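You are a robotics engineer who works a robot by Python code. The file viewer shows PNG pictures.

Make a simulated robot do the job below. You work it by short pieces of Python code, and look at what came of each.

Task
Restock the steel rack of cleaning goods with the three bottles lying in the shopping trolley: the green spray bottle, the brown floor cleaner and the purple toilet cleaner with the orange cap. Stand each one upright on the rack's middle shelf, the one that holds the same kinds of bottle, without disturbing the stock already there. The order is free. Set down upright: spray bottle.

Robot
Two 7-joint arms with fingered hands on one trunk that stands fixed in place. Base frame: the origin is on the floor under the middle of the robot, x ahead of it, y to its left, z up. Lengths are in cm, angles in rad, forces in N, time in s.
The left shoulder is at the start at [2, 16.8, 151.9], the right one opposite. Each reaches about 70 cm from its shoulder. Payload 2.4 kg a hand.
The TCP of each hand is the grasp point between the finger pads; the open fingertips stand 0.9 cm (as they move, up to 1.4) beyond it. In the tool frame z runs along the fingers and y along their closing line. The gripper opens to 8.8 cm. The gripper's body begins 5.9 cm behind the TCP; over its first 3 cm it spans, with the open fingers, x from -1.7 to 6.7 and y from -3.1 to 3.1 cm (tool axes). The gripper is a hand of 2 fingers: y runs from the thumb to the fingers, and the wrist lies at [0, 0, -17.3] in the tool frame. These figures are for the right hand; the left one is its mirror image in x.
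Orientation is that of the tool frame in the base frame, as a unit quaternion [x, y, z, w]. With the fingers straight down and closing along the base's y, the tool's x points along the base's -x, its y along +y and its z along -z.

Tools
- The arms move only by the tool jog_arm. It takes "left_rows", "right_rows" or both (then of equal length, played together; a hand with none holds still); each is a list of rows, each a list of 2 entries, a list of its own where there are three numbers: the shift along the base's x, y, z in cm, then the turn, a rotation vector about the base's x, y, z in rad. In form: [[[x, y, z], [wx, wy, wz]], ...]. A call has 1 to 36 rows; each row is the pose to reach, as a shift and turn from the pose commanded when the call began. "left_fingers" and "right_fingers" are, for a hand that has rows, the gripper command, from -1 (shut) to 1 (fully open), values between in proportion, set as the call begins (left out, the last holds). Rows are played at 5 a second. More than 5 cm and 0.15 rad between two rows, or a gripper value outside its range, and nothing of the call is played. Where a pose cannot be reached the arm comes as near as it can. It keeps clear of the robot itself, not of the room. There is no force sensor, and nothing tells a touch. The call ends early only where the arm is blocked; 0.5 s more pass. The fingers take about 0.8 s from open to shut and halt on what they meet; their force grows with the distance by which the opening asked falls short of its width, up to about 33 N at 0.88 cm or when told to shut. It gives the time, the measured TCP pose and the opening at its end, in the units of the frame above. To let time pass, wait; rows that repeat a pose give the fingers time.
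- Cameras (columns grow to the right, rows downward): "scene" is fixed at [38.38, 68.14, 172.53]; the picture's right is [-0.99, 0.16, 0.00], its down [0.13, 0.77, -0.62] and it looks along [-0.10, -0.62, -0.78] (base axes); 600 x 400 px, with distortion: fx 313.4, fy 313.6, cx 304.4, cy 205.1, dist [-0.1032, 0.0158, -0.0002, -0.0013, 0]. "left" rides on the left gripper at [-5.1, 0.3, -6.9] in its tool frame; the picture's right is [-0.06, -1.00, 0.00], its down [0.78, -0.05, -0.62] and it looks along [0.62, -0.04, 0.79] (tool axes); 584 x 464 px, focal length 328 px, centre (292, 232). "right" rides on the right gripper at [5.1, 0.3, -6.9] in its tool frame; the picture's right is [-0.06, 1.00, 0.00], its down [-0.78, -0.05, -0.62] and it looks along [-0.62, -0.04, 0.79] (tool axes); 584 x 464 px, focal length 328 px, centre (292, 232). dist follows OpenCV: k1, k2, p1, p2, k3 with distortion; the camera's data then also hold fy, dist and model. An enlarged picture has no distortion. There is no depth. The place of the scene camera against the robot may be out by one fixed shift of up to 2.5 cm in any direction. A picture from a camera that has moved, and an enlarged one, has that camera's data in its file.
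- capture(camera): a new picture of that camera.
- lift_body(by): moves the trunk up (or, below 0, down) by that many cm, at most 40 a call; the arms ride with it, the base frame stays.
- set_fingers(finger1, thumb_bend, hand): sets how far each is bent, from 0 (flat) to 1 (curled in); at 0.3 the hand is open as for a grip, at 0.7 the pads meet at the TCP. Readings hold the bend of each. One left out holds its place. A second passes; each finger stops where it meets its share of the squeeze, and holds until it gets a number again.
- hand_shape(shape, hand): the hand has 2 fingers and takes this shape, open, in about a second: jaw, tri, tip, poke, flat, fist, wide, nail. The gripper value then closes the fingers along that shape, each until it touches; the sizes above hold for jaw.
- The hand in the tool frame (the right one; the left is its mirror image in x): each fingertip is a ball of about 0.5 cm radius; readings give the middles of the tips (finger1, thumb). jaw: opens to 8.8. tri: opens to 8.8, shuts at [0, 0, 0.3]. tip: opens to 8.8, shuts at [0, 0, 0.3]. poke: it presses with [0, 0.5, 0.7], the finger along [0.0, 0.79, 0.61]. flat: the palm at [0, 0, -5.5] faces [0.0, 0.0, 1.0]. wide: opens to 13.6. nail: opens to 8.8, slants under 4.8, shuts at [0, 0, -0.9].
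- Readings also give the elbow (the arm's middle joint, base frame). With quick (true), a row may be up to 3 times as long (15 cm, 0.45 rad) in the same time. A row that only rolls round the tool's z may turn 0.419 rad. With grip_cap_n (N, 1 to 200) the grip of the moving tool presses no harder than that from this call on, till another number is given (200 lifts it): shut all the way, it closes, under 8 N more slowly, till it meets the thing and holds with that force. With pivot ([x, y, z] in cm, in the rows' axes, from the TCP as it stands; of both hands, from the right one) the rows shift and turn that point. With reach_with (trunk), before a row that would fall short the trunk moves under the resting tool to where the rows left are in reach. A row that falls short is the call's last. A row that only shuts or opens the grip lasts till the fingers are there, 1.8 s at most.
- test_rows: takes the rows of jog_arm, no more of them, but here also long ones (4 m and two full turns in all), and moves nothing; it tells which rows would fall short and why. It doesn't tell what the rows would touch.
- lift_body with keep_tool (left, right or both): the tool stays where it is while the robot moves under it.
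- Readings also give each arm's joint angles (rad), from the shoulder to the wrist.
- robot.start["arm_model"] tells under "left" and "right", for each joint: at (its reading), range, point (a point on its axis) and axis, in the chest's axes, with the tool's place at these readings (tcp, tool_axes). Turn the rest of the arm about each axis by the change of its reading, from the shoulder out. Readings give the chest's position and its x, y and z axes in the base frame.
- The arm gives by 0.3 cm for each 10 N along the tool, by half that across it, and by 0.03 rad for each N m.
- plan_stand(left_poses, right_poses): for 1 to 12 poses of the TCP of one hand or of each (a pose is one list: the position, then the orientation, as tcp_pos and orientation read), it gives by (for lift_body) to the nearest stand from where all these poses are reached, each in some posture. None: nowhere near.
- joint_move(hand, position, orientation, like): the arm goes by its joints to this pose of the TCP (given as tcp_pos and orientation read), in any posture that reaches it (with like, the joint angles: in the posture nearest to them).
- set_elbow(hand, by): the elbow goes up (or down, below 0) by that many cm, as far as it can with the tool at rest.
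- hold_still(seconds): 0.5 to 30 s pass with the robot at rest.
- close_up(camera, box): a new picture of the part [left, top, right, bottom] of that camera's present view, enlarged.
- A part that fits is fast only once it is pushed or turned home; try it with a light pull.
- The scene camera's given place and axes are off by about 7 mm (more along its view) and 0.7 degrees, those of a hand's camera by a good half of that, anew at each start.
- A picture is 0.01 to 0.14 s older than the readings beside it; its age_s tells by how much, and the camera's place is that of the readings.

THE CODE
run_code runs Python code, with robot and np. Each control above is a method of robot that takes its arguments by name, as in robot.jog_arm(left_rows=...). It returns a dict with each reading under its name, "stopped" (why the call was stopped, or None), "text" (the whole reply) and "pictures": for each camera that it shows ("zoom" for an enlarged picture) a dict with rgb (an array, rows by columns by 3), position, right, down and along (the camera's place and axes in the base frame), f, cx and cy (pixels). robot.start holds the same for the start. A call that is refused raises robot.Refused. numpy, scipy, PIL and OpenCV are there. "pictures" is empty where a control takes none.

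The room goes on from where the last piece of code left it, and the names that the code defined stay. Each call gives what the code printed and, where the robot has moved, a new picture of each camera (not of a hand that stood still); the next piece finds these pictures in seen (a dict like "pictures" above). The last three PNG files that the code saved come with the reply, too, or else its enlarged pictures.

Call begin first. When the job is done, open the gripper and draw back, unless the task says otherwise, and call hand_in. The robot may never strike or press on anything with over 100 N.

Request:
begin()

```text
The code runs in /workdir/runs/start0.
clock: 0.0
left_tcp_pos: [24.72, 32.75, 126.04]
left_orientation: [0.0, 1.0, 0.0, -0.001]
left_finger_gap: 8.79
left_shape: jaw
left_bend: [0.3, 0.3]
left_fingertips: [[-0.03, 4.86, 0.2], [-0.01, -4.99, 0.28]]
left_joint angles: [-0.372, 1.208, 0.241, 2.199, -1.934, 1.646, -1.066]
left_elbow: [1.21, 42.36, 142.52]
right_tcp_pos: [40.42, 4.82, 127.29]
right_orientation: [0.0, 1.0, -0.001, -0.001]
right_finger_gap: 8.79
right_shape: jaw
right_bend: [0.3, 0.3]
right_fingertips: [[0.04, 4.89, 0.39], [0.0, -4.9, 0.27]]
right_joint angles: [1.429, 0.133, -1.634, 1.335, 1.45, -1.459, -0.358]
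right_elbow: [29.08, -17.9, 148.1]
trunk travel left (down, up): [-74.8, 10.2]
chest position: [0.38, 0.22, 151.9]
chest axes: [[1.0, 0.0004, -0.0038], [-0.0004, 1.0, -0.0016], [0.0038, 0.0016, 1.0]]
at 0 s; pictures: scene, right, left
```

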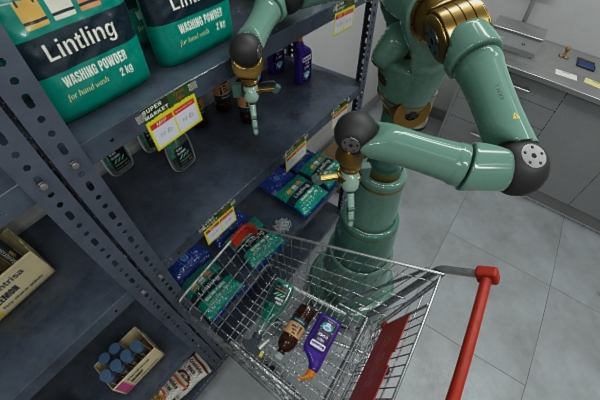

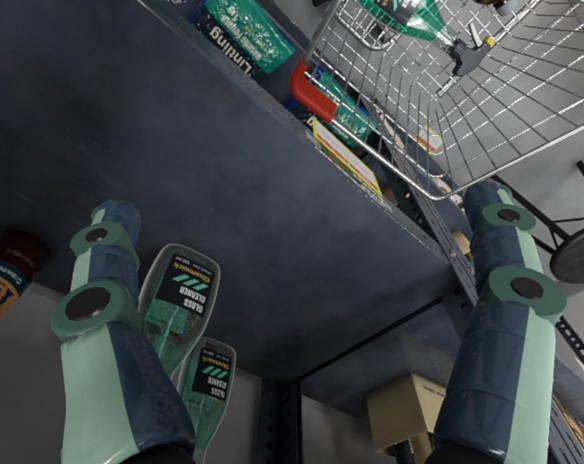

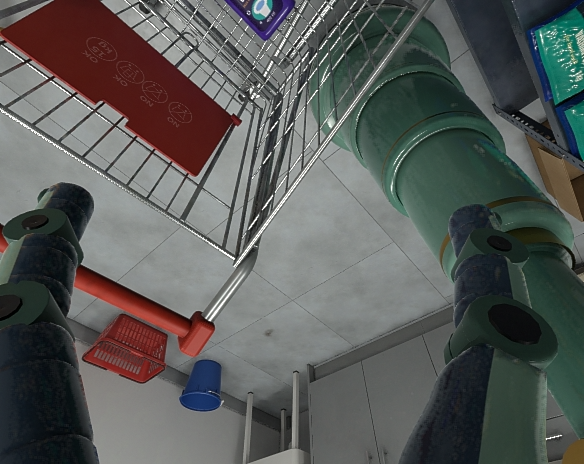

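```python
import json
from PIL import Image
s=robot.start
print(s.keys())
print(s['text'] if 'text' in s else '')
print(s['arm_model'])
for k,v in s['pictures'].items():
    print(k,{a:b for a,b in v.items() if a!='rgb'})
def save(p,name,scale=1):
    im=Image.fromarray(np.asarray(p['rgb']).astype(np.uint8))
    if scale!=1: im=im.resize((int(im.width*scale),int(im.height*scale)),Image.LANCZOS)
    im.save(name)
r=robot.close_up(camera='scene',box=[170,200,470,400]); z1=r['pictures']['zoom']; print({a:b for a,b in z1.items() if a!='rgb'}, z1['rgb'].shape)
save(z1,'a.png')
r=robot.close_up(camera='scene',box=[80,10,380,210]); z2=r['pictures']['zoom']; save(z2,'b.png')
save(s['pictures']['scene'],'c.png',2)
```

```text
dict_keys(['stopped', 'text', 'clock', 'left_tcp_pos', 'left_orientation', 'left_finger_gap', 'left_shape', 'left_bend', 'left_fingertips', 'left_joint angles', 'left_elbow', 'right_tcp_pos', 'right_orientation', 'right_finger_gap', 'right_shape', 'right_bend', 'right_fingertips', 'right_joint angles', 'right_elbow', 'trunk travel left (down, up)', 'chest position', 'chest axes', 'pictures', 'arm_model'])
clock: 0.0
left_tcp_pos: [24.72, 32.75, 126.04]
left_orientation: [0.0, 1.0, 0.0, -0.001]
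left_finger_gap: 8.79
left_shape: jaw
left_bend: [0.3, 0.3]
left_fingertips: [[-0.03, 4.86, 0.2], [-0.01, -4.99, 0.28]]
left_joint angles: [-0.372, 1.208, 0.241, 2.199, -1.934, 1.646, -1.066]
left_elbow: [1.21, 42.36, 142.52]
right_tcp_pos: [40.42, 4.82, 127.29]
right_orientation: [0.0, 1.0, -0.001, -0.001]
right_finger_gap: 8.79
right_shape: jaw
right_bend: [0.3, 0.3]
right_fingertips: [[0.04, 4.89, 0.39], [0.0, -4.9, 0.27]]
right_joint angles: [1.429, 0.133, -1.634, 1.335, 1.45, -1.459, -0.358]
right_elbow: [29.08, -17.9, 148.1]
trunk travel left (down, up): [-74.8, 10.2]
chest position: [0.38, 0.22, 151.9]
chest axes: [[1.0, 0.0004, -0.0038], [-0.0004, 1.0, -0.0016], [0.0038, 0.0016, 1.0]]
{'left': {'at': [-0.37088, 1.20794, 0.24051, 2.19894, -1.93417, 1.64654, -1.06657], 'range': [[-1.15192, 2.96706], [-0.40143, 2.56563], [-2.56563, 2.56563], [0.03491, 2.51327], [-2.86234, 2.86234], [-2.00713, 2.00713], [-3.00197, 3.00197]], 'point': [[1.6, 10.14, 0.06], [1.6, 16.54, 0.07], [0.56, 24.13, -2.61], [0.85, 42.07, -9.24], [9.13, 40.44, -9.57], [23.95, 32.28, -8.23], [23.98, 32.29, -13.73]], 'axis': [[0.0, -1.0, -0.0016], [0.933, 0.0006, -0.36], [0.1278, -0.9354, 0.3297], [-0.1047, -0.3433, -0.9334], [-0.8731, 0.4811, -0.079], [0.4823, 0.876, 0.0045], [-0.0051, -0.0023, 1.0]], 'slides': [False, False, False, False, False, False, False], 'tcp': [24.04, 32.32, -25.54], 'tool_axes': [[-1.0, -0.0009, -0.0051], [-0.0009, 1.0, 0.0023], [0.0051, 0.0023, -1.0]]}, 'right': {'at': [1.42942, 0.13282, -1.63398, 1.335, 1.45072, -1.4584, -0.35692], 'range': [[-1.15192, 2.96706], [-0.40143, 2.56563], [-2.56563, 2.56563], [0.03491, 2.51327], [-2.86234, 2.86234], [-2.00713, 2.00713], [-3.00197, 3.00197]], 'point': [[1.6, -10.61, 0.02], [1.6, -17.02, 0.01], [9.56, -18.09, -1.1], [28.48, -17.88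, -3.92], [33.8, -11.43, -5.11], [39.71, 4.38, -6.96], [39.74, 4.38, -12.46]], 'axis': [[0.0, -1.0, -0.0016], [-0.1384, 0.0015, -0.9904], [0.9817, -0.1322, -0.1374], [0.1464, 0.061, 0.9874], [0.3481, 0.9311, -0.1091], [0.9368, -0.3498, 0.0041], [0.0049, 0.0015, -1.0]], 'slides': [False, False, False, False, False, False, False], 'tcp': [39.8, 4.4, -24.27], 'tool_axes': [[-1.0, 0.0004, -0.0049], [0.0004, 1.0, 0.0015], [0.0049, 0.0015, -1.0]]}}
scene {'position': array([ 38.38,  68.14, 172.53]), 'right': array([-0.9864,  0.1646,  0.    ]), 'down': array([ 0.1285,  0.77  , -0.625 ]), 'along': array([-0.1029, -0.6165, -0.7806]), 'f': 313.4, 'cx': 304.4, 'cy': 205.1, 'fy': 313.6, 'dist': array([-0.1032,  0.0158, -0.0002, -0.0013,  0.    ]), 'model': 'radial', 'age_s': 0.105}
right {'position': array([ 35.33,   5.18, 134.22]), 'right': array([ 0.0614,  0.9981, -0.0018]), 'down': array([ 0.7844, -0.0471,  0.6184]), 'along': array([ 0.6172, -0.0394, -0.7859]), 'f': 327.9, 'cx': 292.0, 'cy': 232.0, 'age_s': 0.03}
left {'position': array([ 29.79,  33.01, 132.95]), 'right': array([ 0.0634, -0.998 ,  0.0024]), 'down': array([-0.7836, -0.0482,  0.6193]), 'along': array([-0.6179, -0.0412, -0.7852]), 'f': 327.9, 'cx': 292.0, 'cy': 232.0, 'age_s': 0.045}
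{'position': array([ 38.38,  68.14, 172.53]), 'right': array([-0.9864,  0.1646,  0.    ]), 'down': array([ 0.1285,  0.77  , -0.625 ]), 'along': array([-0.1029, -0.6165, -0.7806]), 'f': 576.4, 'cx': 266.5, 'cy': 9.5, 'age_s': 0.105} (396, 600, 3)
at 0 s; pictures: a.png, b.png, c.png
```

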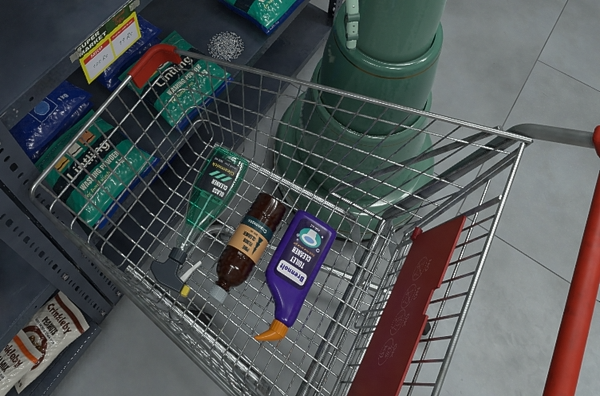

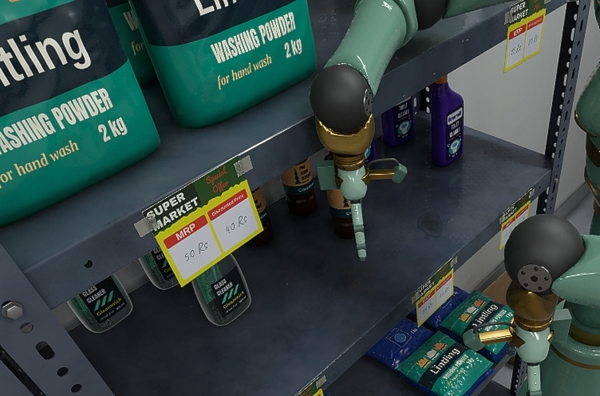

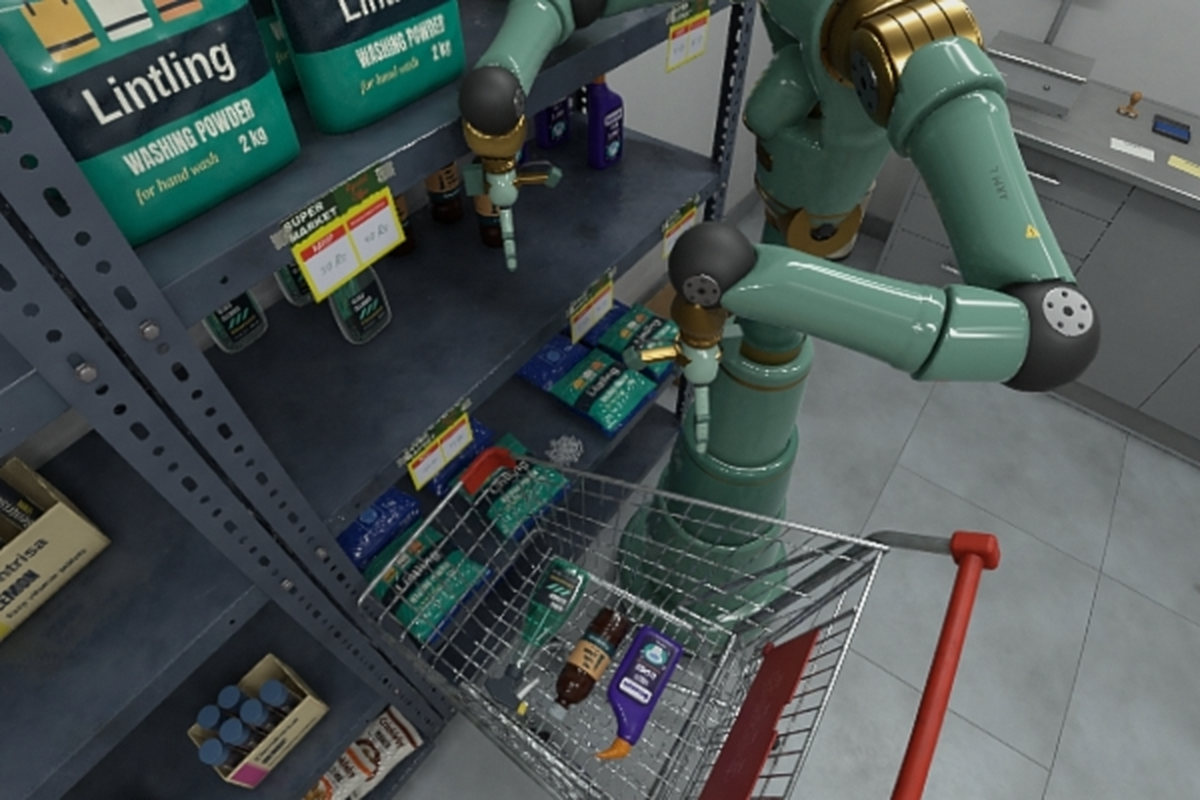

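```python
import cv2
from scipy.spatial.transform import Rotation as R
np.set_printoptions(precision=2,suppress=True,linewidth=150)
def ray(p,u,v):
    if 'dist' in p and p.get('dist') is not None:
        K=np.array([[p['f'],0,p['cx']],[0,p.get('fy',p['f']),p['cy']],[0,0,1]])
        xy=cv2.undistortPointsIter(np.array([[[u,v]]],float),K,np.array(p['dist'],float),None,None,(3,100,1e-9))[0,0]
    else: xy=np.array([(u-p['cx'])/p['f'],(v-p['cy'])/p['f']])
    d=np.array(p['right'])*xy[0]+np.array(p['down'])*xy[1]+np.array(p['along'])
    return np.array(p['position'],float),d/np.linalg.norm(d)
def proj(p,P):
    d=np.array(P,float)-p['position']
    c=np.array([d@p['right'],d@p['down'],d@p['along']])
    x,y=c[0]/c[2],c[1]/c[2]
    if 'dist' in p and p.get('dist') is not None:
        k1,k2,p1,p2,k3=p['dist']; r2=x*x+y*y; f=1+k1*r2+k2*r2*r2+k3*r2**3
        x,y=x*f+2*p1*x*y+p2*(r2+2*x*x), y*f+p1*(r2+2*y*y)+2*p2*x*y
    return np.array([p['cx']+p['f']*x,p['cy']+p.get('fy',p['f'])*y])
def atz(p,u,v,z):
    o,d=ray(p,u,v); return o+d*(z-o[2])/d[2]
def tri(*obs):
    A=np.zeros((3,3));b=np.zeros(3);rs=[]
    for p,u,v in obs:
        o,d=ray(p,u,v);M=np.eye(3)-np.outer(d,d);A+=M;b+=M@o;rs.append((o,M))
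    P=np.linalg.solve(A,b)
    return P,np.array([np.linalg.norm(M@(P-o)) for o,M in rs])
S0=s['pictures']['scene'];R0=s['pictures']['right'];L0=s['pictures']['left']
print('nozzle',tri((z1,185,291),(R0,490,41)))
print('red corner',tri((z1,160,52),(R0,298,85)))
print('trolley corner far',tri((z1,35,190),(R0,440,195)))
print('trolley rear corner',tri((z1,528,140),(L0,237,264)))
print('handle end',tri((S0,487,273),(L0,197,335)))
print('purple logo',tri((z1,310,239),(L0,262,10)))
print('label corner', tri((S0,209,245),(R0,383,196)), tri((S0,236,221),(R0,312,135)))
print('spray stock bottom', tri((z2,232,322),(R0,195,250)))
save(R0,'a.png',2);save(L0,'b.png',2)
```

```text
nozzle (array([47.95, 41.67, 63.32]), array([0.42, 0.42]))
red corner (array([47.85,  5.18, 84.33]), array([0.01, 0.01]))
trolley corner far (array([67.68, 28.93, 85.29]), array([0.5, 0.5]))
trolley rear corner (array([-3.32, 38.74, 98.84]), array([0.04, 0.04]))
handle end (array([-10.14,  43.54, 106.2 ]), array([0.01, 0.01]))
purple logo (array([25.01, 37.53, 66.47]), array([0.37, 0.37]))
label corner (array([58.94, 16.48, 95.37]), array([1.19, 1.19])) (array([51.16,  6.98, 92.24]), array([0.99, 0.99]))
spray stock bottom (array([ 65.32, -10.6 ,  99.47]), array([0.25, 0.25]))
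at 0 s; pictures: a.png, b.png
```

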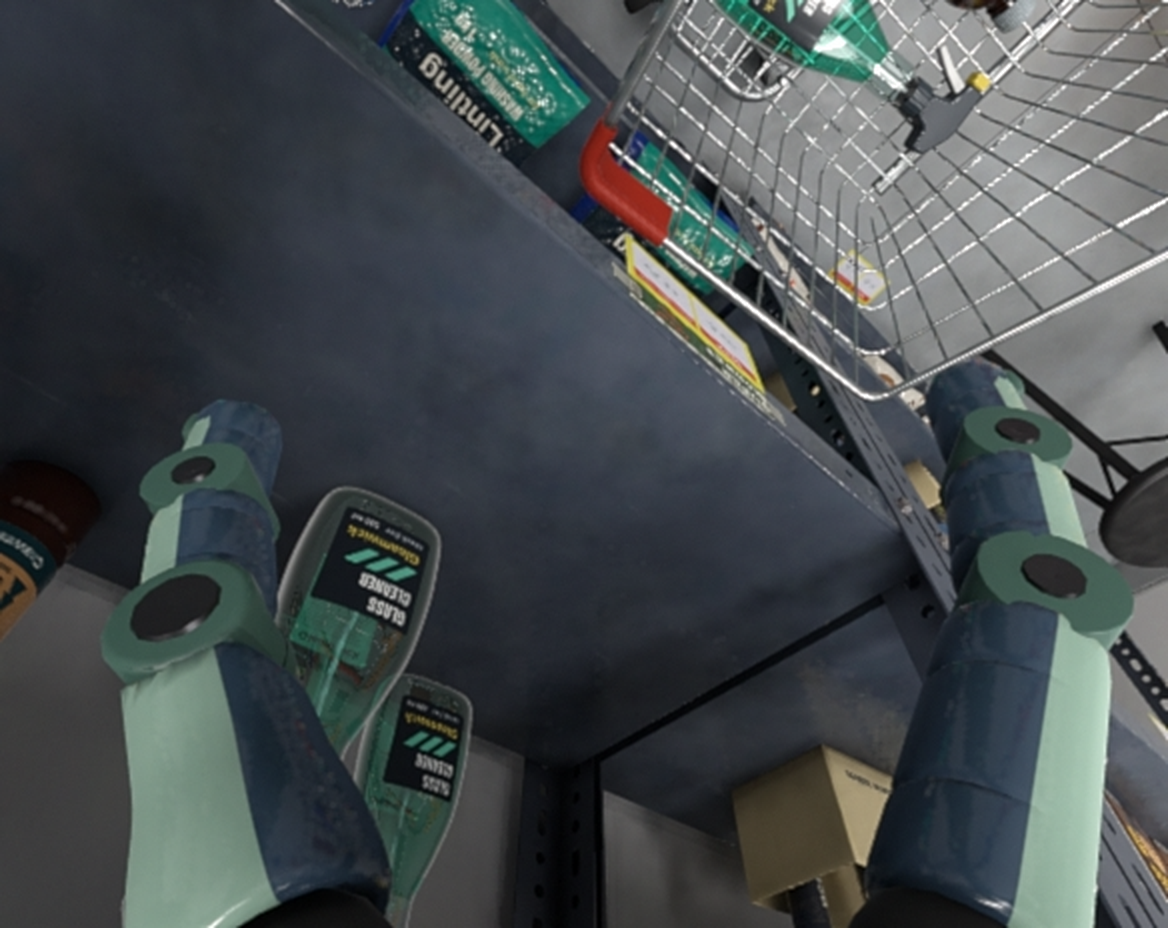

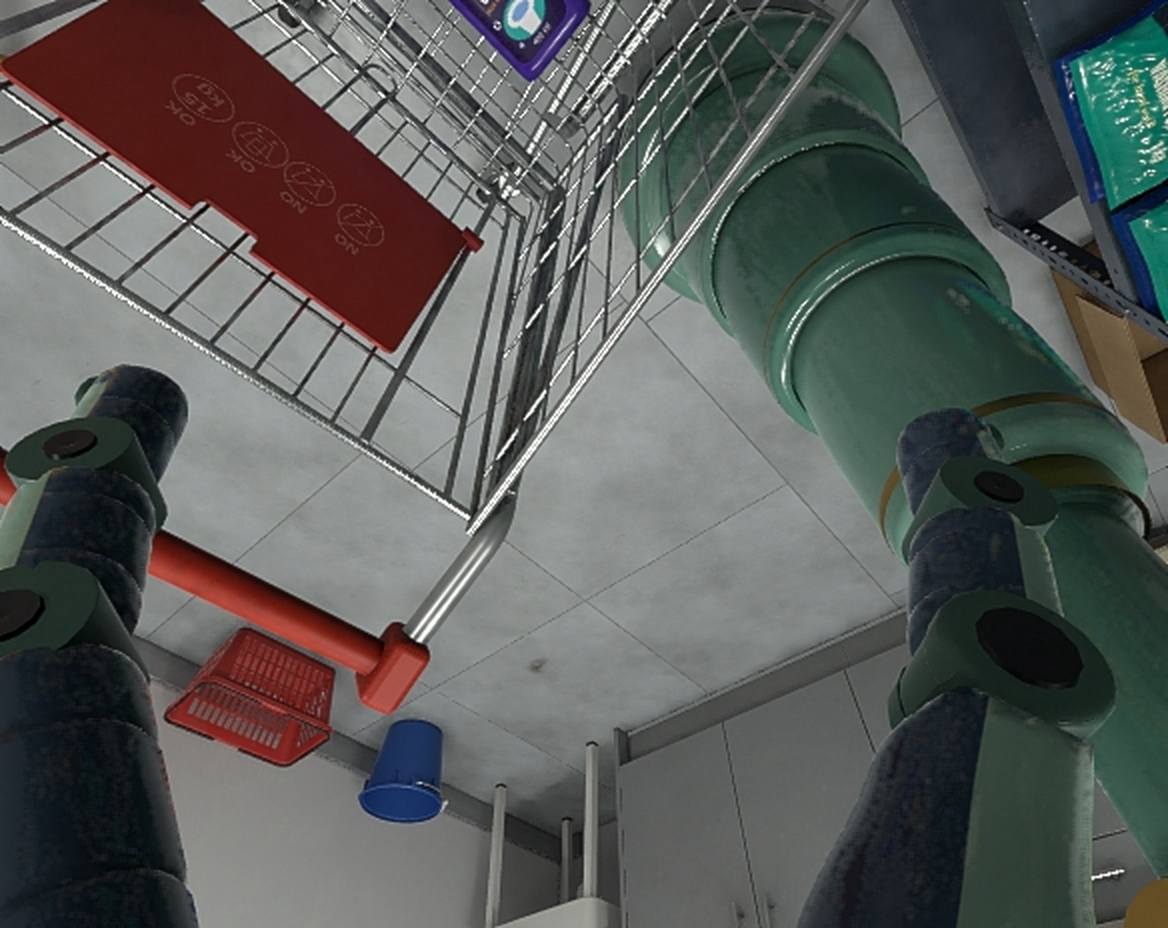

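```python
for z in (97,98.5,100):
    print(z,'scene edge',atz(S0,165,262,z),atz(S0,357,90,z),' right edge',atz(R0,140,0,z),atz(R0,450,268,z))
r=robot.close_up(camera='scene',box=[240,265,360,395]); z3=r['pictures']['zoom']; save(z3,'a.png',1.5); print(z3['rgb'].shape)
r=robot.close_up(camera='scene',box=[250,0,400,130]); z4=r['pictures']['zoom']; save(z4,'b.png',1.5); print(z4['rgb'].shape)
r=robot.close_up(camera='scene',box=[40,90,240,290]); z5=r['pictures']['zoom']; save(z5,'c.png',1.5); print(z5['rgb'].shape)
```

```text
97 scene edge [69.52 21.95 97.  ] [ -5.73 -52.76  97.  ]  right edge [36.36 -9.09 97.  ] [73.28 27.77 97.  ]
98.5 scene edge [68.9  22.87 98.5 ] [ -4.85 -50.36  98.5 ]  right edge [36.32 -8.52 98.5 ] [71.75 26.86 98.5 ]
100 scene edge [ 68.28  23.79 100.  ] [ -3.98 -47.96 100.  ]  right edge [ 36.27  -7.94 100.  ] [ 70.22  25.95 100.  ]
(396, 600, 3)
(396, 600, 3)
(396, 600, 3)
at 0 s; pictures: a.png, b.png, c.png
```

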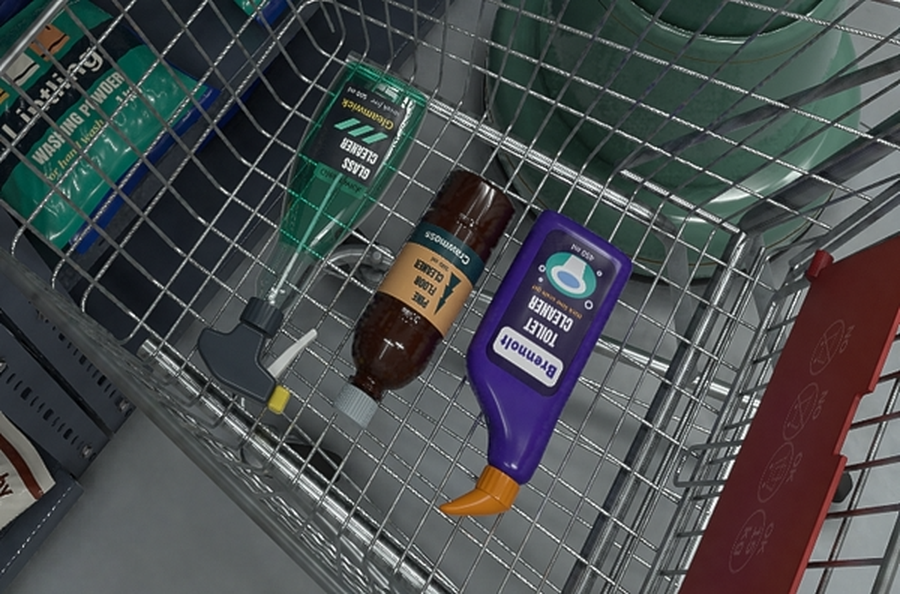

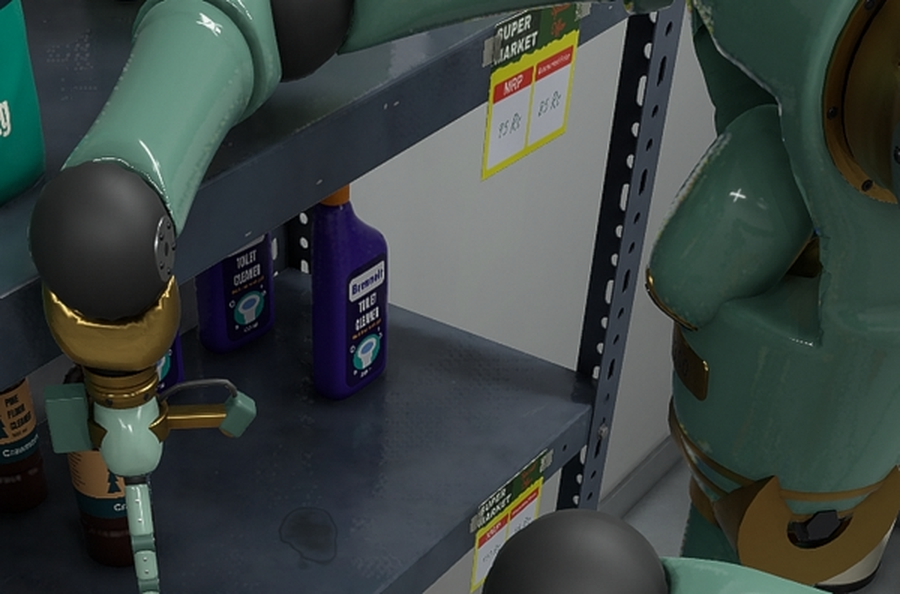

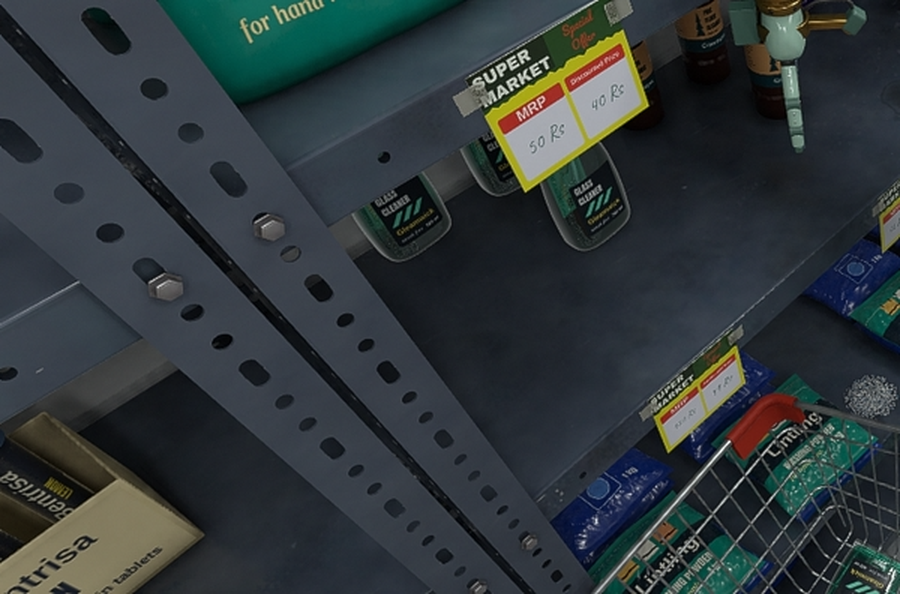

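```python
n=np.array([1,-1,0])/2**.5; t=np.array([1,1,0])/2**.5; ez=np.array([0,0,1.])
def ab(P): P=np.array(P); return np.array([P@n,P@t,P[2]])
def W(a,b,z): return a*n+b*t+z*ez
def ata(p,u,v,a):
    o,d=ray(p,u,v); return o+d*(a-o@n)/(d@n)
k=1/1.5
print('top shelf upper edge',ab(ata(z5,285*k,165*k,32)),ab(ata(z4,210*k,175*k,32)),ab(ata(z4,480*k,35*k,32)))
print('top shelf lower edge',ab(ata(z5,320*k,228*k,32)),ab(ata(z4,300*k,212*k,32)))
print('label1',[ab(ata(z5,u*k,v*k,31.5)) for u,v in [(524,192),(649,105),(470,75)]])
print('label2',[ab(ata(z4,u*k,v*k,31.5)) for u,v in [(481,179),(564,132)]])
print('mid shelf edge',ab(ata(z5,540*k,495*k,32)),ab(ata(z4,590*k,402*k,32)),ab(ata(z4,385*k,592*k,32)))
print('mid label',[ab(ata(z5,u*k,v*k,31.5)) for u,v in [(642,412),(742,327),(668,453),(747,385)]])
for nm,p,u,v in [('spray1',z5,595,245),('spray2',z5,410,258),('spray3',z5,500,195),('br1',z5,645,127),('br2',z5,708,82),('br3',z5,770,118),('pur1',z4,345,398),('pur2',z4,230,350),('pur3',z4,170,400)]:
    print(nm,ab(atz(p,u*k,v*k,99)))
for nm,pts,z in [('spray',[(350,60),(430,98),(287,195),(385,205),(255,315),(215,370),(280,400)],64),('brown',[(455,170),(515,205),(352,340),(418,380),(350,415)],64),('purple',[(545,210),(632,262),(468,350),(565,400),(505,480),(442,510)],64)]:
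    print(nm,[ab(atz(z3,u*k,v*k,z)) for u,v in pts])
print('rim',ab([47.85,5.18,84.33]),ab([67.68,28.93,85.29]),ab([-3.32,38.74,98.84]),ab([-10.14,43.54,106.2]))
```

```text
top shelf upper edge [ 32.    65.4  140.37] [ 32.    15.38 140.19] [ 32.   -13.57 139.66]
top shelf lower edge [ 32.    65.95 135.8 ] [ 32.     7.14 135.27]
label1 [array([ 31.5 ,  53.61, 130.14]), array([ 31.5 ,  41.14, 130.47]), array([ 31.5 ,  53.43, 140.  ])]
label2 [array([ 31.5 , -14.21, 130.25]), array([ 31.5 , -26.67, 129.63])]
mid shelf edge [ 32.    64.89 100.26] [ 32.   -40.17  99.93] [32.   -3.36 99.19]
mid label [array([31.5 , 52.62, 99.92]), array([31.5 , 38.05, 99.25]), array([31.5 , 51.93, 90.99]), array([31.5 , 39.53, 89.87])]
spray1 [55.18 38.81 99.  ]
spray2 [71.5  53.16 99.  ]
spray3 [72.13 39.82 99.  ]
br1 [67.52 19.36 99.  ]
br2 [67.96  6.72 99.  ]
br3 [54.82  7.82 99.  ]
pur1 [ 53.81 -27.51  99.  ]
pur2 [ 69.67 -28.12  99.  ]
pur3 [ 68.38 -16.63  99.  ]
spray [array([17.29, 39.39, 64.  ]), array([ 9.56, 38.16, 64.  ]), array([14.06, 51.62, 64.  ]), array([ 7.07, 47.63, 64.  ]), array([10.  , 60.18, 64.  ]), array([ 9.83, 64.92, 64.  ]), array([ 4.5 , 63.66, 64.  ])]
brown [array([ 4.15, 42.  , 64.  ]), array([-1.5 , 41.52, 64.  ]), array([ 2.79, 57.26, 64.  ]), array([-3.  , 56.61, 64.  ]), array([-0.36, 61.44, 64.  ])]
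purple [array([-3.7 , 40.44, 64.  ]), array([-11.55,  39.89,  64.  ]), array([-4.82, 52.71, 64.  ]), array([-12.71,  51.37,  64.  ]), array([-12.08,  58.31,  64.  ]), array([-9.52, 62.47, 64.  ])]
rim [30.17 37.5  84.33] [27.4  68.31 85.29] [-29.74  25.05  98.84] [-37.96  23.62 106.2 ]
at 0 s; pictures: none, as the robot has not moved
```

```python
AM=s['arm_model']
state=dict(s)
def upd(r):
    for k,v in r.items():
        if k not in('pictures',): state[k]=v
    return r
def chest(st=None):
    st=st or state
    return np.array(st['chest position'],float),np.array(st['chest axes'],float).T
def fk(hand,q,ch=None):
    m=AM[hand]; cp,cR=ch or chest()
    Rm=np.eye(3);p=np.zeros(3);pts=[];axs=[]
    for i in range(7):
        a=np.array(m['axis'][i]);a=a/np.linalg.norm(a);o=np.array(m['point'][i])
        pts.append(cp+cR@(Rm@o+p));axs.append(cR@Rm@a)
        Ri=R.from_rotvec(a*(q[i]-m['at'][i])).as_matrix()
        p=p+Rm@(o-Ri@o);Rm=Rm@Ri
    tcp=cp+cR@(Rm@np.array(m['tcp'])+p)
    T=cR@Rm@np.array(m['tool_axes']).T
    return tcp,R.from_matrix(T).as_matrix(),np.array(pts),np.array(axs)
for h in('left','right'):
    tcp,T,pts,_=fk(h,s[h+'_joint angles']);print(h,tcp,s[h+'_tcp_pos'],pts[3],s[h+'_elbow']);print(T)
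    tcp,T,pts,_=fk(h,np.zeros(7));print('zero',tcp,pts,T)
print(robot.plan_stand(left_poses=[[27.6,38.9,64,*R.from_matrix(np.array([-t,-n,-ez]).T).as_quat()]]))
print(robot.plan_stand(left_poses=[[*W(12,46,64),*R.from_matrix(np.array([-t,-n,-ez]).T).as_quat()]]))
```

```text
left [ 24.3   32.51 126.2 ] [24.72, 32.75, 126.04] [  1.17  42.28 142.59] [1.21, 42.36, 142.52]
[[-1. -0.  0.]
 [-0.  1.  0.]
 [-0.  0. -1.]]
zero [ 1.9  16.75 82.62] [[  1.98  10.36 151.94]
 [  1.97  16.76 151.94]
 [  1.96  16.76 143.82]
 [  4.69  16.76 124.89]
 [  1.94  16.75 116.9 ]
 [  1.92  16.75  99.93]
 [  1.91  16.75  94.43]] [[-0.  1. -0.]
 [ 1.  0. -0.]
 [-0. -0. -1.]]
right [ 40.09   4.58 127.45] [40.42, 4.82, 127.29] [ 28.85 -17.66 147.89] [29.08, -17.9, 148.1]
[[-1. -0.  0.]
 [-0.  1. -0.]
 [-0. -0. -1.]]
zero [  1.9  -16.8   82.61] [[  1.98 -10.39 151.93]
 [  1.99 -16.8  151.93]
 [  1.98 -16.8  143.82]
 [  4.7  -16.79 124.89]
 [  1.95 -16.79 116.9 ]
 [  1.93 -16.79  99.92]
 [  1.91 -16.8   94.42]] [[-0.  1. -0.]
 [ 1.  0. -0.]
 [-0. -0. -1.]]
{'stopped': None, 'text': 'by: -50.0', 'by': -50.0, 'pictures': {}}
{'stopped': None, 'text': 'by: -50.0', 'by': -50.0, 'pictures': {}}
at 0 s; pictures: scene
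```

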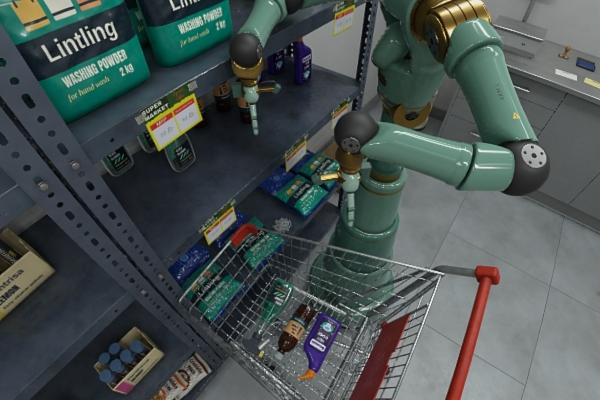

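```python
def show(r=None):
    st=state
    if r is not None: print('stopped:',r.get('stopped'))
    for h in('left','right'):
        print(h,'tcp',np.array(st[h+'_tcp_pos']),'ab',ab(st[h+'_tcp_pos']),'gap',st[h+'_finger_gap'],'elb ab',ab(st[h+'_elbow']),'q',np.array(st[h+'_joint angles']))
    print('chest',st['chest position'],np.array(st['chest axes'])[0],'t',st['clock'])
r=upd(robot.lift_body(by=10));show(r)
def spheres(hand,q,ch=None):
    tcp,T,pts,_=fk(hand,q,ch); out=[]
    for A,B,rad,nm in [(pts[1],pts[3],5.5,'upper'),(pts[3],pts[5],4.8,'fore')]:
        for u in np.linspace(0,1,7): out.append((A+(B-A)*u,rad,nm))
    sx=1 if hand=='right' else -1
    for p,rad in [([0,0,-12],4),([0,0,-8],4.5),([5*sx,0,-8],3),([0,4.5,-3],1.8),([0,-4.5,-3],1.8),([0,4.9,0],1),([0,-4.9,0],1)]:
        out.append((tcp+T@np.array(p),rad,'hand'))
    return out
def boxd(p,lo,hi):
    d=np.maximum(np.maximum(np.array(lo)-p,p-np.array(hi)),0);return np.linalg.norm(d)
RACK=[([32,-42,135.3],[80,170,140.3]),([32,-42,95],[80,170,100]),([31,41,130],[32,54,140]),([31,-27,129.6],[32,-14,140]),([31.5,64,0],[36,72,200]),([31.5,-43,0],[36,-38,200]),([42,10,140],[80,66,175]),([32,-42,55],[80,170,72])]
def rackclear(hand,q,ch=None):
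    return min(((boxd(ab(p),lo,hi)-rad),nm,i) for p,rad,nm in spheres(hand,q,ch) for i,(lo,hi) in enumerate(RACK))
q0=np.array(state['right_joint angles'])
wps=[q0,np.array([1.35,-0.1,-1.45,1.15,1.45,-1.3,-0.36]),np.array([0.9,-0.1,-1.3,1.1,1.3,-0.9,-0.36]),np.array([0.4,0.0,-1.0,1.0,1.0,-0.6,-0.36]),np.array([-0.1,0.12,-0.5,1.0,0.5,-0.5,-0.2]),np.array([-0.7,0.25,0,1.3,0,-0.6,0])]
for A,B in zip(wps[:-1],wps[1:]):
    for u in (0,.33,.66,1):
        q=A+(B-A)*u;tcp,T,pts,_=fk('right',q);c=rackclear('right',q)
        print(tcp,'elb',pts[3],'wr',pts[5],'z',T[:,2],round(c[0],1),c[1:])
    print()
```

```text
stopped: None
left tcp [ 24.74  32.72 136.01] ab [ -5.64  40.63 136.01] gap 8.79 elb ab [-28.76  31.53 154.97] q [-0.44  1.31  0.25  2.2  -1.89  1.55 -1.03]
right tcp [ 40.53   4.75 137.2 ] ab [ 25.3   32.02 137.2 ] gap 8.79 elb ab [ 31.47   7.25 152.56] q [ 1.19  0.1  -1.28  1.33  1.14 -1.71 -0.43]
chest [0.41, 0.17, 161.88] [ 1.  0. -0.] t 2.4
[ 40.16   4.48 137.48] elb [ 27.52 -17.07 152.53] wr [ 40.14   4.53 154.79] z [ 0. -0. -1.] 1.8 ('hand', 0)
[ 39.71   8.8  138.19] elb [ 27.89 -15.19 153.78] wr [ 39.83   6.84 155.39] z [-0.01  0.11 -0.99] 4.9 ('hand', 0)
[ 39.12  12.93 139.14] elb [ 28.08 -13.33 155.06] wr [ 39.41   9.06 156.01] z [-0.02  0.22 -0.97] 7.2 ('upper', 6)
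[ 38.47  16.95 140.33] elb [ 28.07 -11.44 156.41] wr [ 38.88  11.23 156.67] z [-0.02  0.33 -0.94] 8.6 ('upper', 6)

[ 38.47  16.95 140.33] elb [ 28.07 -11.44 156.41] wr [ 38.88  11.23 156.67] z [-0.02  0.33 -0.94] 8.6 ('upper', 6)
[ 37.44  18.96 136.94] elb [ 27.02 -11.46 152.74] wr [ 38.48  10.88 152.21] z [-0.06  0.47 -0.88] 7.8 ('upper', 0)
[ 36.28  20.62 133.74] elb [ 25.46 -11.49 149.26] wr [ 37.55  10.48 147.71] z [-0.07  0.59 -0.81] 5.2 ('upper', 0)
[ 34.94  21.9  130.55] elb [ 23.34 -11.52 145.94] wr [ 35.98  10.   143.08] z [-0.06  0.69 -0.72] 3.8 ('upper', 0)

[ 34.94  21.9  130.55] elb [ 23.34 -11.52 145.94] wr [ 35.98  10.   143.08] z [-0.06  0.69 -0.72] 3.8 ('upper', 0)
[ 35.27  20.22 126.09] elb [ 20.73 -12.49 142.7 ] wr [ 35.05   7.59 137.93] z [ 0.01  0.73 -0.68] 3.3 ('upper', 0)
[ 34.67  17.61 120.94] elb [ 17.6  -13.48 139.91] wr [ 33.06   4.91 132.59] z [ 0.09  0.73 -0.67] 4.5 ('upper', 0)
[ 32.72  14.05 115.18] elb [ 13.92 -14.54 137.59] wr [ 29.79   1.89 127.15] z [ 0.17  0.7  -0.69] 6.4 ('upper', 0)

[ 32.72  14.05 115.18] elb [ 13.92 -14.54 137.59] wr [ 29.79   1.89 127.15] z [ 0.17  0.7  -0.69] 6.4 ('upper', 0)
[ 30.7    8.65 110.14] elb [ 10.12 -15.89 135.99] wr [ 26.68  -2.05 123.14] z [ 0.23  0.62 -0.75] 8.1 ('upper', 0)
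[ 27.02   2.17 105.14] elb [  6.06 -17.29 135.04] wr [ 22.5   -6.45 119.45] z [ 0.26  0.5  -0.83] 10.0 ('upper', 0)
[ 21.42  -5.42 100.71] elb [  1.72 -18.78 134.8 ] wr [ 17.1  -11.37 116.38] z [ 0.25  0.34 -0.91] 10.0 ('hand', 1)

[ 21.42  -5.42 100.71] elb [  1.72 -18.78 134.8 ] wr [ 17.1  -11.37 116.38] z [ 0.25  0.34 -0.91] 10.0 ('hand', 1)
[ 14.55 -12.3   98.97] elb [ -3.38 -20.34 135.5 ] wr [ 11.26 -15.77 115.61] z [ 0.19  0.2  -0.96] 9.2 ('hand', 1)
[  7.17 -20.23  98.92] elb [ -8.24 -21.92 137.26] wr [  5.26 -20.61 116.12] z [ 0.11  0.02 -0.99] 8.8 ('hand', 1)
[ -0.46 -29.12 101.18] elb [-12.76 -23.54 140.1 ] wr [ -0.73 -25.84 118.17] z [ 0.02 -0.19 -0.98] 7.9 ('hand', 1)
at 2 s; pictures: scene, right, left
```

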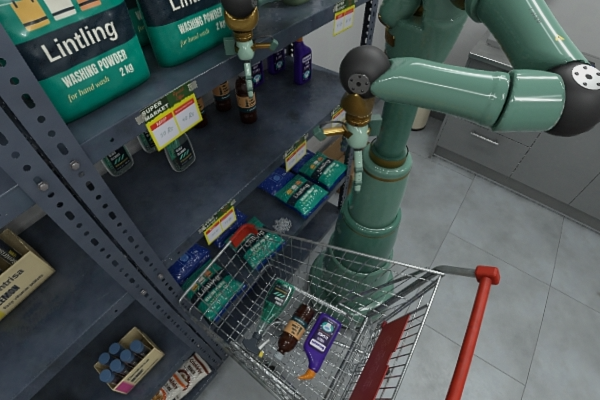

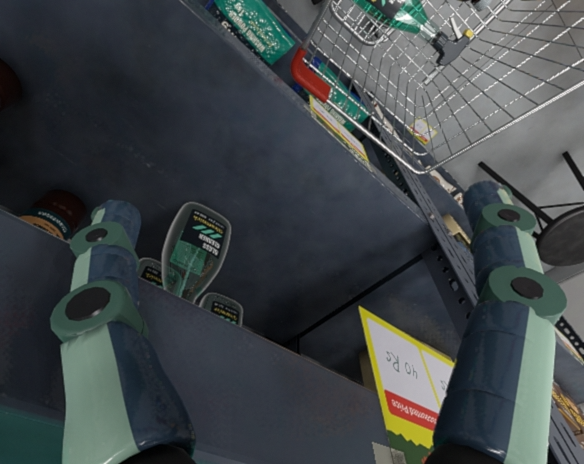

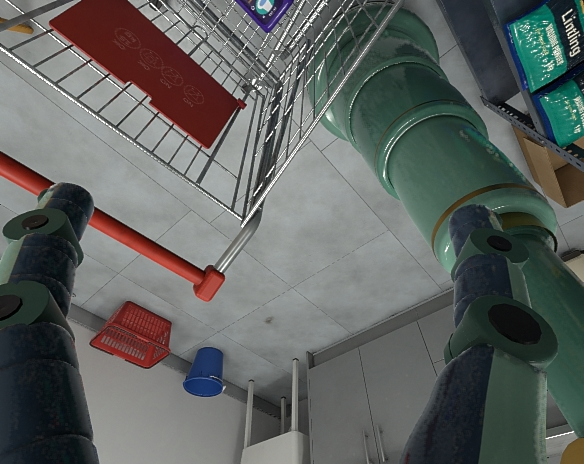

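```python
def pose(h): return np.array(state[h+'_tcp_pos'],float),R.from_quat(state[h+'_orientation'])
def mkrows(h,wps,step=3.0,astep=0.1):
    p0,r0=pose(h);rows=[];pp,rp=p0,r0
    for P,T in wps:
        P=np.array(P,float);r1=T if isinstance(T,R) else (rp if T is None else R.from_matrix(T))
        dv=(r1*rp.inv()).as_rotvec()
        N=max(1,int(np.ceil(max(np.linalg.norm(P-pp)/step,np.linalg.norm(dv)/astep))))
        for i in range(1,N+1):
            u=i/N;rows.append([(pp+(P-pp)*u-p0).tolist(),((R.from_rotvec(dv*u)*rp)*r0.inv()).as_rotvec().tolist()])
        pp,rp=P,r1
    return rows
def go(h,P,T=None,step=3.0,astep=0.1,fingers=None,quiet=False,wps=None,**kw):
    rows=mkrows(h,wps or [(P,T)],step,astep)
    assert len(rows)<=36,len(rows)
    a={h+'_rows':rows};a.update(kw)
    if fingers is not None:a[h+'_fingers']=fingers
    r=upd(robot.jog_arm(**a))
    if not quiet or r.get('stopped'): show(r)
    return r
def test(h,wps):
    return robot.test_rows(**{h+'_rows':mkrows(h,wps,10,0.3)})['text']
Tdown=np.array([-t,-n,-ez]).T
def rot(axis,deg): return R.from_rotvec(np.array(axis)*np.radians(deg)).as_matrix()
Tlook=rot(n,30)@Tdown
print(Tlook[:,2]@t)
print(test('left',[(W(-3,57,128),Tlook)]))
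q0=np.array(state['right_joint angles'])
wps=[q0]+[np.array(x) for x in ([1.0,-0.1,-1.2,1.3,1.14,-1.5,-0.43],[0.5,-0.05,-0.95,1.2,0.8,-1.0,-0.4],[0.0,0.1,-0.5,1.15,0.4,-0.8,-0.2],[-0.35,0.27,-0.15,1.15,0.1,-0.7,0],[-0.7,0.3,0,1.3,0,-0.6,0])]
for A,B in zip(wps[:-1],wps[1:]):
    for u in (0,.33,.66,1):
        q=A+(B-A)*u;tcp,T,pts,_=fk('right',q);c=rackclear('right',q)
        print(tcp,'elb',pts[3],'wr',pts[5],'z',T[:,2],round(c[0],1),c[1:],'rad',np.hypot(*pts[5][:2]).round(1),np.hypot(*tcp[:2]).round(1))
    print()
```

```text
0.4999999999999999
every row is in reach
left fingertips at the last pose, as now bent (base frame): [[34.6, 45.9, 127.9], [41.6, 38.9, 127.9]]
[ 40.16   4.48 137.48] elb [ 27.52 -17.07 152.53] wr [ 40.14   4.53 154.79] z [ 0. -0. -1.] 1.8 ('hand', 0) rad 40.4 40.4
[ 38.07   8.6  136.35] elb [ 26.87 -15.25 151.04] wr [ 38.73   6.75 153.55] z [-0.04  0.11 -0.99] 5.5 ('upper', 0) rad 39.3 39.0
[ 35.74  12.63 135.66] elb [ 26.03 -13.45 149.66] wr [ 37.19   8.87 152.5 ] z [-0.08  0.22 -0.97] 4.7 ('upper', 0) rad 38.2 37.9
[ 33.16  16.64 135.46] elb [ 24.98 -11.6  148.36] wr [ 35.52  10.96 151.64] z [-0.14  0.33 -0.93] 4.6 ('upper', 0) rad 37.2 37.1

[ 33.16  16.64 135.46] elb [ 24.98 -11.6  148.36] wr [ 35.52  10.96 151.64] z [-0.14  0.33 -0.93] 4.6 ('upper', 0) rad 37.2 37.1
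[ 33.83  17.52 131.61] elb [ 22.65 -12.14 144.86] wr [ 35.58   9.31 146.75] z [-0.1   0.47 -0.87] 3.2 ('upper', 0) rad 36.8 38.1
[ 34.18  17.39 127.32] elb [ 19.77 -12.68 141.77] wr [ 34.74   7.48 141.5 ] z [-0.03  0.57 -0.82] 3.7 ('upper', 0) rad 35.5 38.4
[ 33.84  16.21 122.44] elb [ 16.31 -13.27 139.08] wr [ 32.81   5.41 135.93] z [ 0.06  0.62 -0.78] 5.6 ('upper', 0) rad 33.3 37.5

[ 33.84  16.21 122.44] elb [ 16.31 -13.27 139.08] wr [ 32.81   5.41 135.93] z [ 0.06  0.62 -0.78] 5.6 ('upper', 0) rad 33.3 37.5
[ 33.46  10.89 116.75] elb [ 12.71 -14.86 137.01] wr [ 31.15   1.01 130.77] z [ 0.13  0.57 -0.81] 6.7 ('fore', 0) rad 31.2 35.2
[ 31.19   4.32 110.8 ] elb [  8.75 -16.51 135.59] wr [ 28.08  -3.83 125.75] z [ 0.18  0.47 -0.86] 7.9 ('fore', 0) rad 28.3 31.5
[ 26.7   -3.46 105.19] elb [  4.43 -18.24 134.88] wr [ 23.45  -9.17 121.21] z [ 0.19  0.33 -0.93] 9.6 ('fore', 0) rad 25.2 26.9

[ 26.7   -3.46 105.19] elb [  4.43 -18.24 134.88] wr [ 23.45  -9.17 121.21] z [ 0.19  0.33 -0.93] 9.6 ('fore', 0) rad 25.2 26.9
[ 22.78 -10.67 102.17] elb [  1.45 -20.03 134.93] wr [ 19.82 -13.98 118.9 ] z [ 0.17  0.19 -0.97] 6.1 ('hand', 1) rad 24.3 25.2
[ 18.09 -18.14 100.25] elb [ -1.49 -21.83 135.42] wr [ 15.73 -18.87 117.38] z [ 0.14  0.04 -0.99] 3.0 ('hand', 1) rad 24.6 25.6
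[ 12.76 -25.93  99.62] elb [ -4.4  -23.66 136.4 ] wr [ 11.24 -23.93 116.74] z [ 0.09 -0.12 -0.99] 0.8 ('hand', 1) rad 26.4 28.9

[ 12.76 -25.93  99.62] elb [ -4.4  -23.66 136.4 ] wr [ 11.24 -23.93 116.74] z [ 0.09 -0.12 -0.99] 0.8 ('hand', 1) rad 26.4 28.9
[  8.42 -27.7   99.85] elb [ -7.24 -24.05 137.39] wr [  7.28 -25.11 116.93] z [ 0.07 -0.15 -0.99] 2.6 ('hand', 1) rad 26.1 29.0
[  4.18 -29.55 100.53] elb [ -9.93 -24.44 138.71] wr [  3.42 -26.32 117.52] z [ 0.04 -0.19 -0.98] 4.4 ('hand', 1) rad 26.5 29.8
[ -0.03 -31.51 101.69] elb [-12.52 -24.84 140.38] wr [ -0.41 -27.59 118.55] z [ 0.02 -0.23 -0.97] 6.2 ('hand', 1) rad 27.6 31.5
at 2 s; pictures: scene
```

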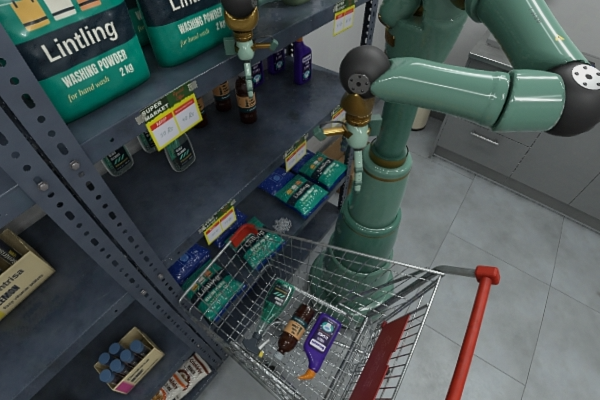

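```python
go('left',W(-3,57,128),Tlook)
q0=np.array(state['right_joint angles'])
wps=[q0]+[np.array(x) for x in ([1.05,-0.2,-1.1,1.25,1.14,-1.5,-0.43],[0.5,-0.15,-0.8,1.2,0.8,-1.0,-0.4],[0.0,0.05,-0.5,1.15,0.4,-0.8,-0.2],[-0.38,0.17,-0.2,1.15,0.1,-0.75,0],[-0.75,0.27,0,1.3,0,-0.6,0])]
for A,B in zip(wps[:-1],wps[1:]):
    for u in (.33,.66,1):
        q=A+(B-A)*u;tcp,T,pts,_=fk('right',q);c=rackclear('right',q)
        print(tcp,'elb',pts[3],'wr',pts[5],'z',T[:,2],round(c[0],1),c[1:],'rad',np.hypot(*pts[5][:2]).round(1),np.hypot(*tcp[:2]).round(1))
    print()
```

```text
stopped: None
left tcp [ 38.09  42.29 127.97] ab [ -2.97  56.84 127.97] gap 8.79 elb ab [-22.27  31.66 145.54] q [ 0.12  0.93 -0.23  1.61 -2.66  1.24 -0.53]
right tcp [ 40.55   4.76 137.21] ab [ 25.31  32.04 137.21] gap 8.79 elb ab [ 31.47   7.25 152.56] q [ 1.19  0.1  -1.28  1.34  1.14 -1.71 -0.43]
chest [0.53, 0.14, 161.85] [ 1.  0. -0.] t 4.8
[ 38.41  10.02 137.89] elb [ 27.13 -14.42 151.51] wr [ 38.86   7.52 155.01] z [-0.03  0.15 -0.99] 6.0 ('upper', 0) rad 39.6 39.7
[ 36.25  15.28 138.84] elb [ 26.36 -11.77 150.69] wr [ 37.43  10.28 155.37] z [-0.07  0.29 -0.95] 6.0 ('upper', 0) rad 38.8 39.3
[ 33.75  20.35 140.41] elb [ 25.31  -9.11 150.01] wr [ 35.87  12.91 155.9 ] z [-0.12  0.43 -0.89] 6.9 ('upper', 0) rad 38.1 39.4

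[ 34.9   21.22 136.86] elb [ 23.06  -9.67 146.11] wr [ 36.44  11.06 150.79] z [-0.09  0.59 -0.8 ] 5.1 ('upper', 0) rad 38.1 40.8
[ 35.9   20.92 132.62] elb [ 20.13 -10.26 142.62] wr [ 36.06   8.99 145.16] z [-0.01  0.69 -0.72] 5.3 ('upper', 0) rad 37.2 41.6
[ 36.27  19.34 127.42] elb [ 16.48 -10.89 139.59] wr [ 34.45   6.65 139.06] z [ 0.1   0.73 -0.67] 7.1 ('upper', 0) rad 35.1 41.1

[ 35.34  13.56 119.82] elb [ 12.91 -12.84 137.26] wr [ 32.38   2.35 132.67] z [ 0.17  0.65 -0.74] 6.3 ('fore', 0) rad 32.5 37.8
[ 32.19   6.9  112.46] elb [  8.92 -14.83 135.64] wr [ 28.74  -2.22 126.76] z [ 0.2   0.53 -0.83] 8.2 ('fore', 0) rad 28.8 32.9
[ 26.78  -0.67 105.89] elb [  4.53 -16.91 134.81] wr [ 23.54  -7.17 121.6 ] z [ 0.19  0.38 -0.91] 10.5 ('fore', 0) rad 24.6 26.8

[ 21.81  -6.52 102.39] elb [  1.25 -18.23 134.75] wr [ 19.36 -10.94 118.95] z [ 0.14  0.26 -0.96] 9.5 ('hand', 1) rad 22.2 22.8
[ 16.03 -12.62  99.89] elb [ -2.02 -19.55 135.15] wr [ 14.69 -14.79 117.01] z [ 0.08  0.13 -0.99] 8.1 ('hand', 1) rad 20.8 20.4
[  9.47 -19.05  98.56] elb [ -5.3  -20.91 136.05] wr [  9.51 -18.81 115.87] z [-0.   -0.01 -1.  ] 7.6 ('hand', 1) rad 21.1 21.3

[  5.08 -22.65  98.91] elb [ -8.27 -21.97 137.29] wr [  5.31 -21.39 116.17] z [-0.01 -0.07 -1.  ] 8.3 ('hand', 1) rad 22.0 23.2
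[  0.85 -26.32  99.88] elb [-11.04 -23.02 138.91] wr [  1.25 -23.96 117.03] z [-0.02 -0.14 -0.99] 8.9 ('hand', 1) rad 24.0 26.3
[ -3.24 -30.11 101.53] elb [-13.63 -24.09 140.94] wr [ -2.69 -26.57 118.47] z [-0.03 -0.2  -0.98] 9.3 ('hand', 1) rad 26.7 30.3
at 5 s; pictures: scene, left
```

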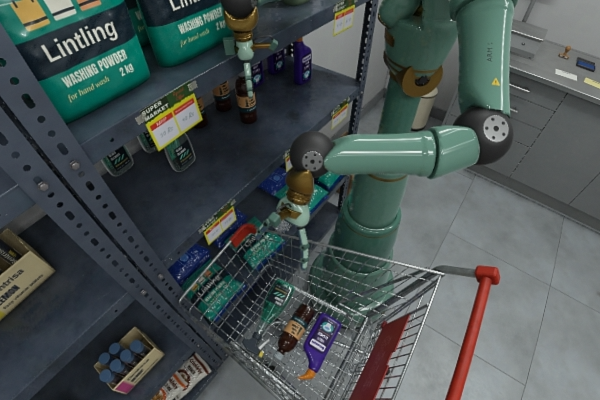

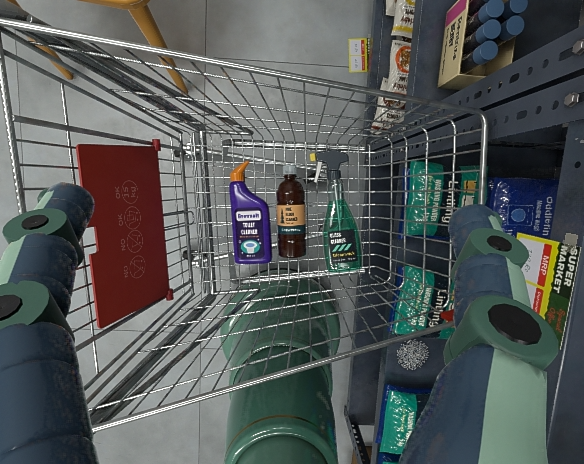

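```python
L1=seen['left']
zL1=robot.close_up(camera='left',box=[200,135,390,286])['pictures']['zoom'];save(zL1,'a.png',1.5)
def jmove(h,q,quiet=False):
    tcp,T,_,_=fk(h,q)
    r=upd(robot.joint_move(hand=h,position=tcp.tolist(),orientation=R.from_matrix(T).as_quat().tolist(),like=[float(x) for x in q]))
    err=np.abs(np.array(state[h+'_joint angles'])-q).max()
    print(h,'jmove',r.get('stopped'),np.array(state[h+'_joint angles']),'err',round(err,3),'elb',ab(state[h+'_elbow']),'tcp',ab(state[h+'_tcp_pos']))
    return err
e=jmove('right',wps[1])
if e<0.12: e=jmove('right',(wps[1]+wps[2])/2)
```

```text
right jmove None [ 1.04 -0.19 -1.09  1.27  1.13 -1.5  -0.43] err 0.019 elb [ 24.31  11.5  149.94] tcp [  9.55  38.59 140.33]
right jmove None [ 0.77 -0.17 -0.95  1.24  0.97 -1.25 -0.41] err 0.012 elb [ 22.39   8.28 144.47] tcp [  9.94  40.39 134.74]
at 7 s; pictures: scene, right, a.png
```

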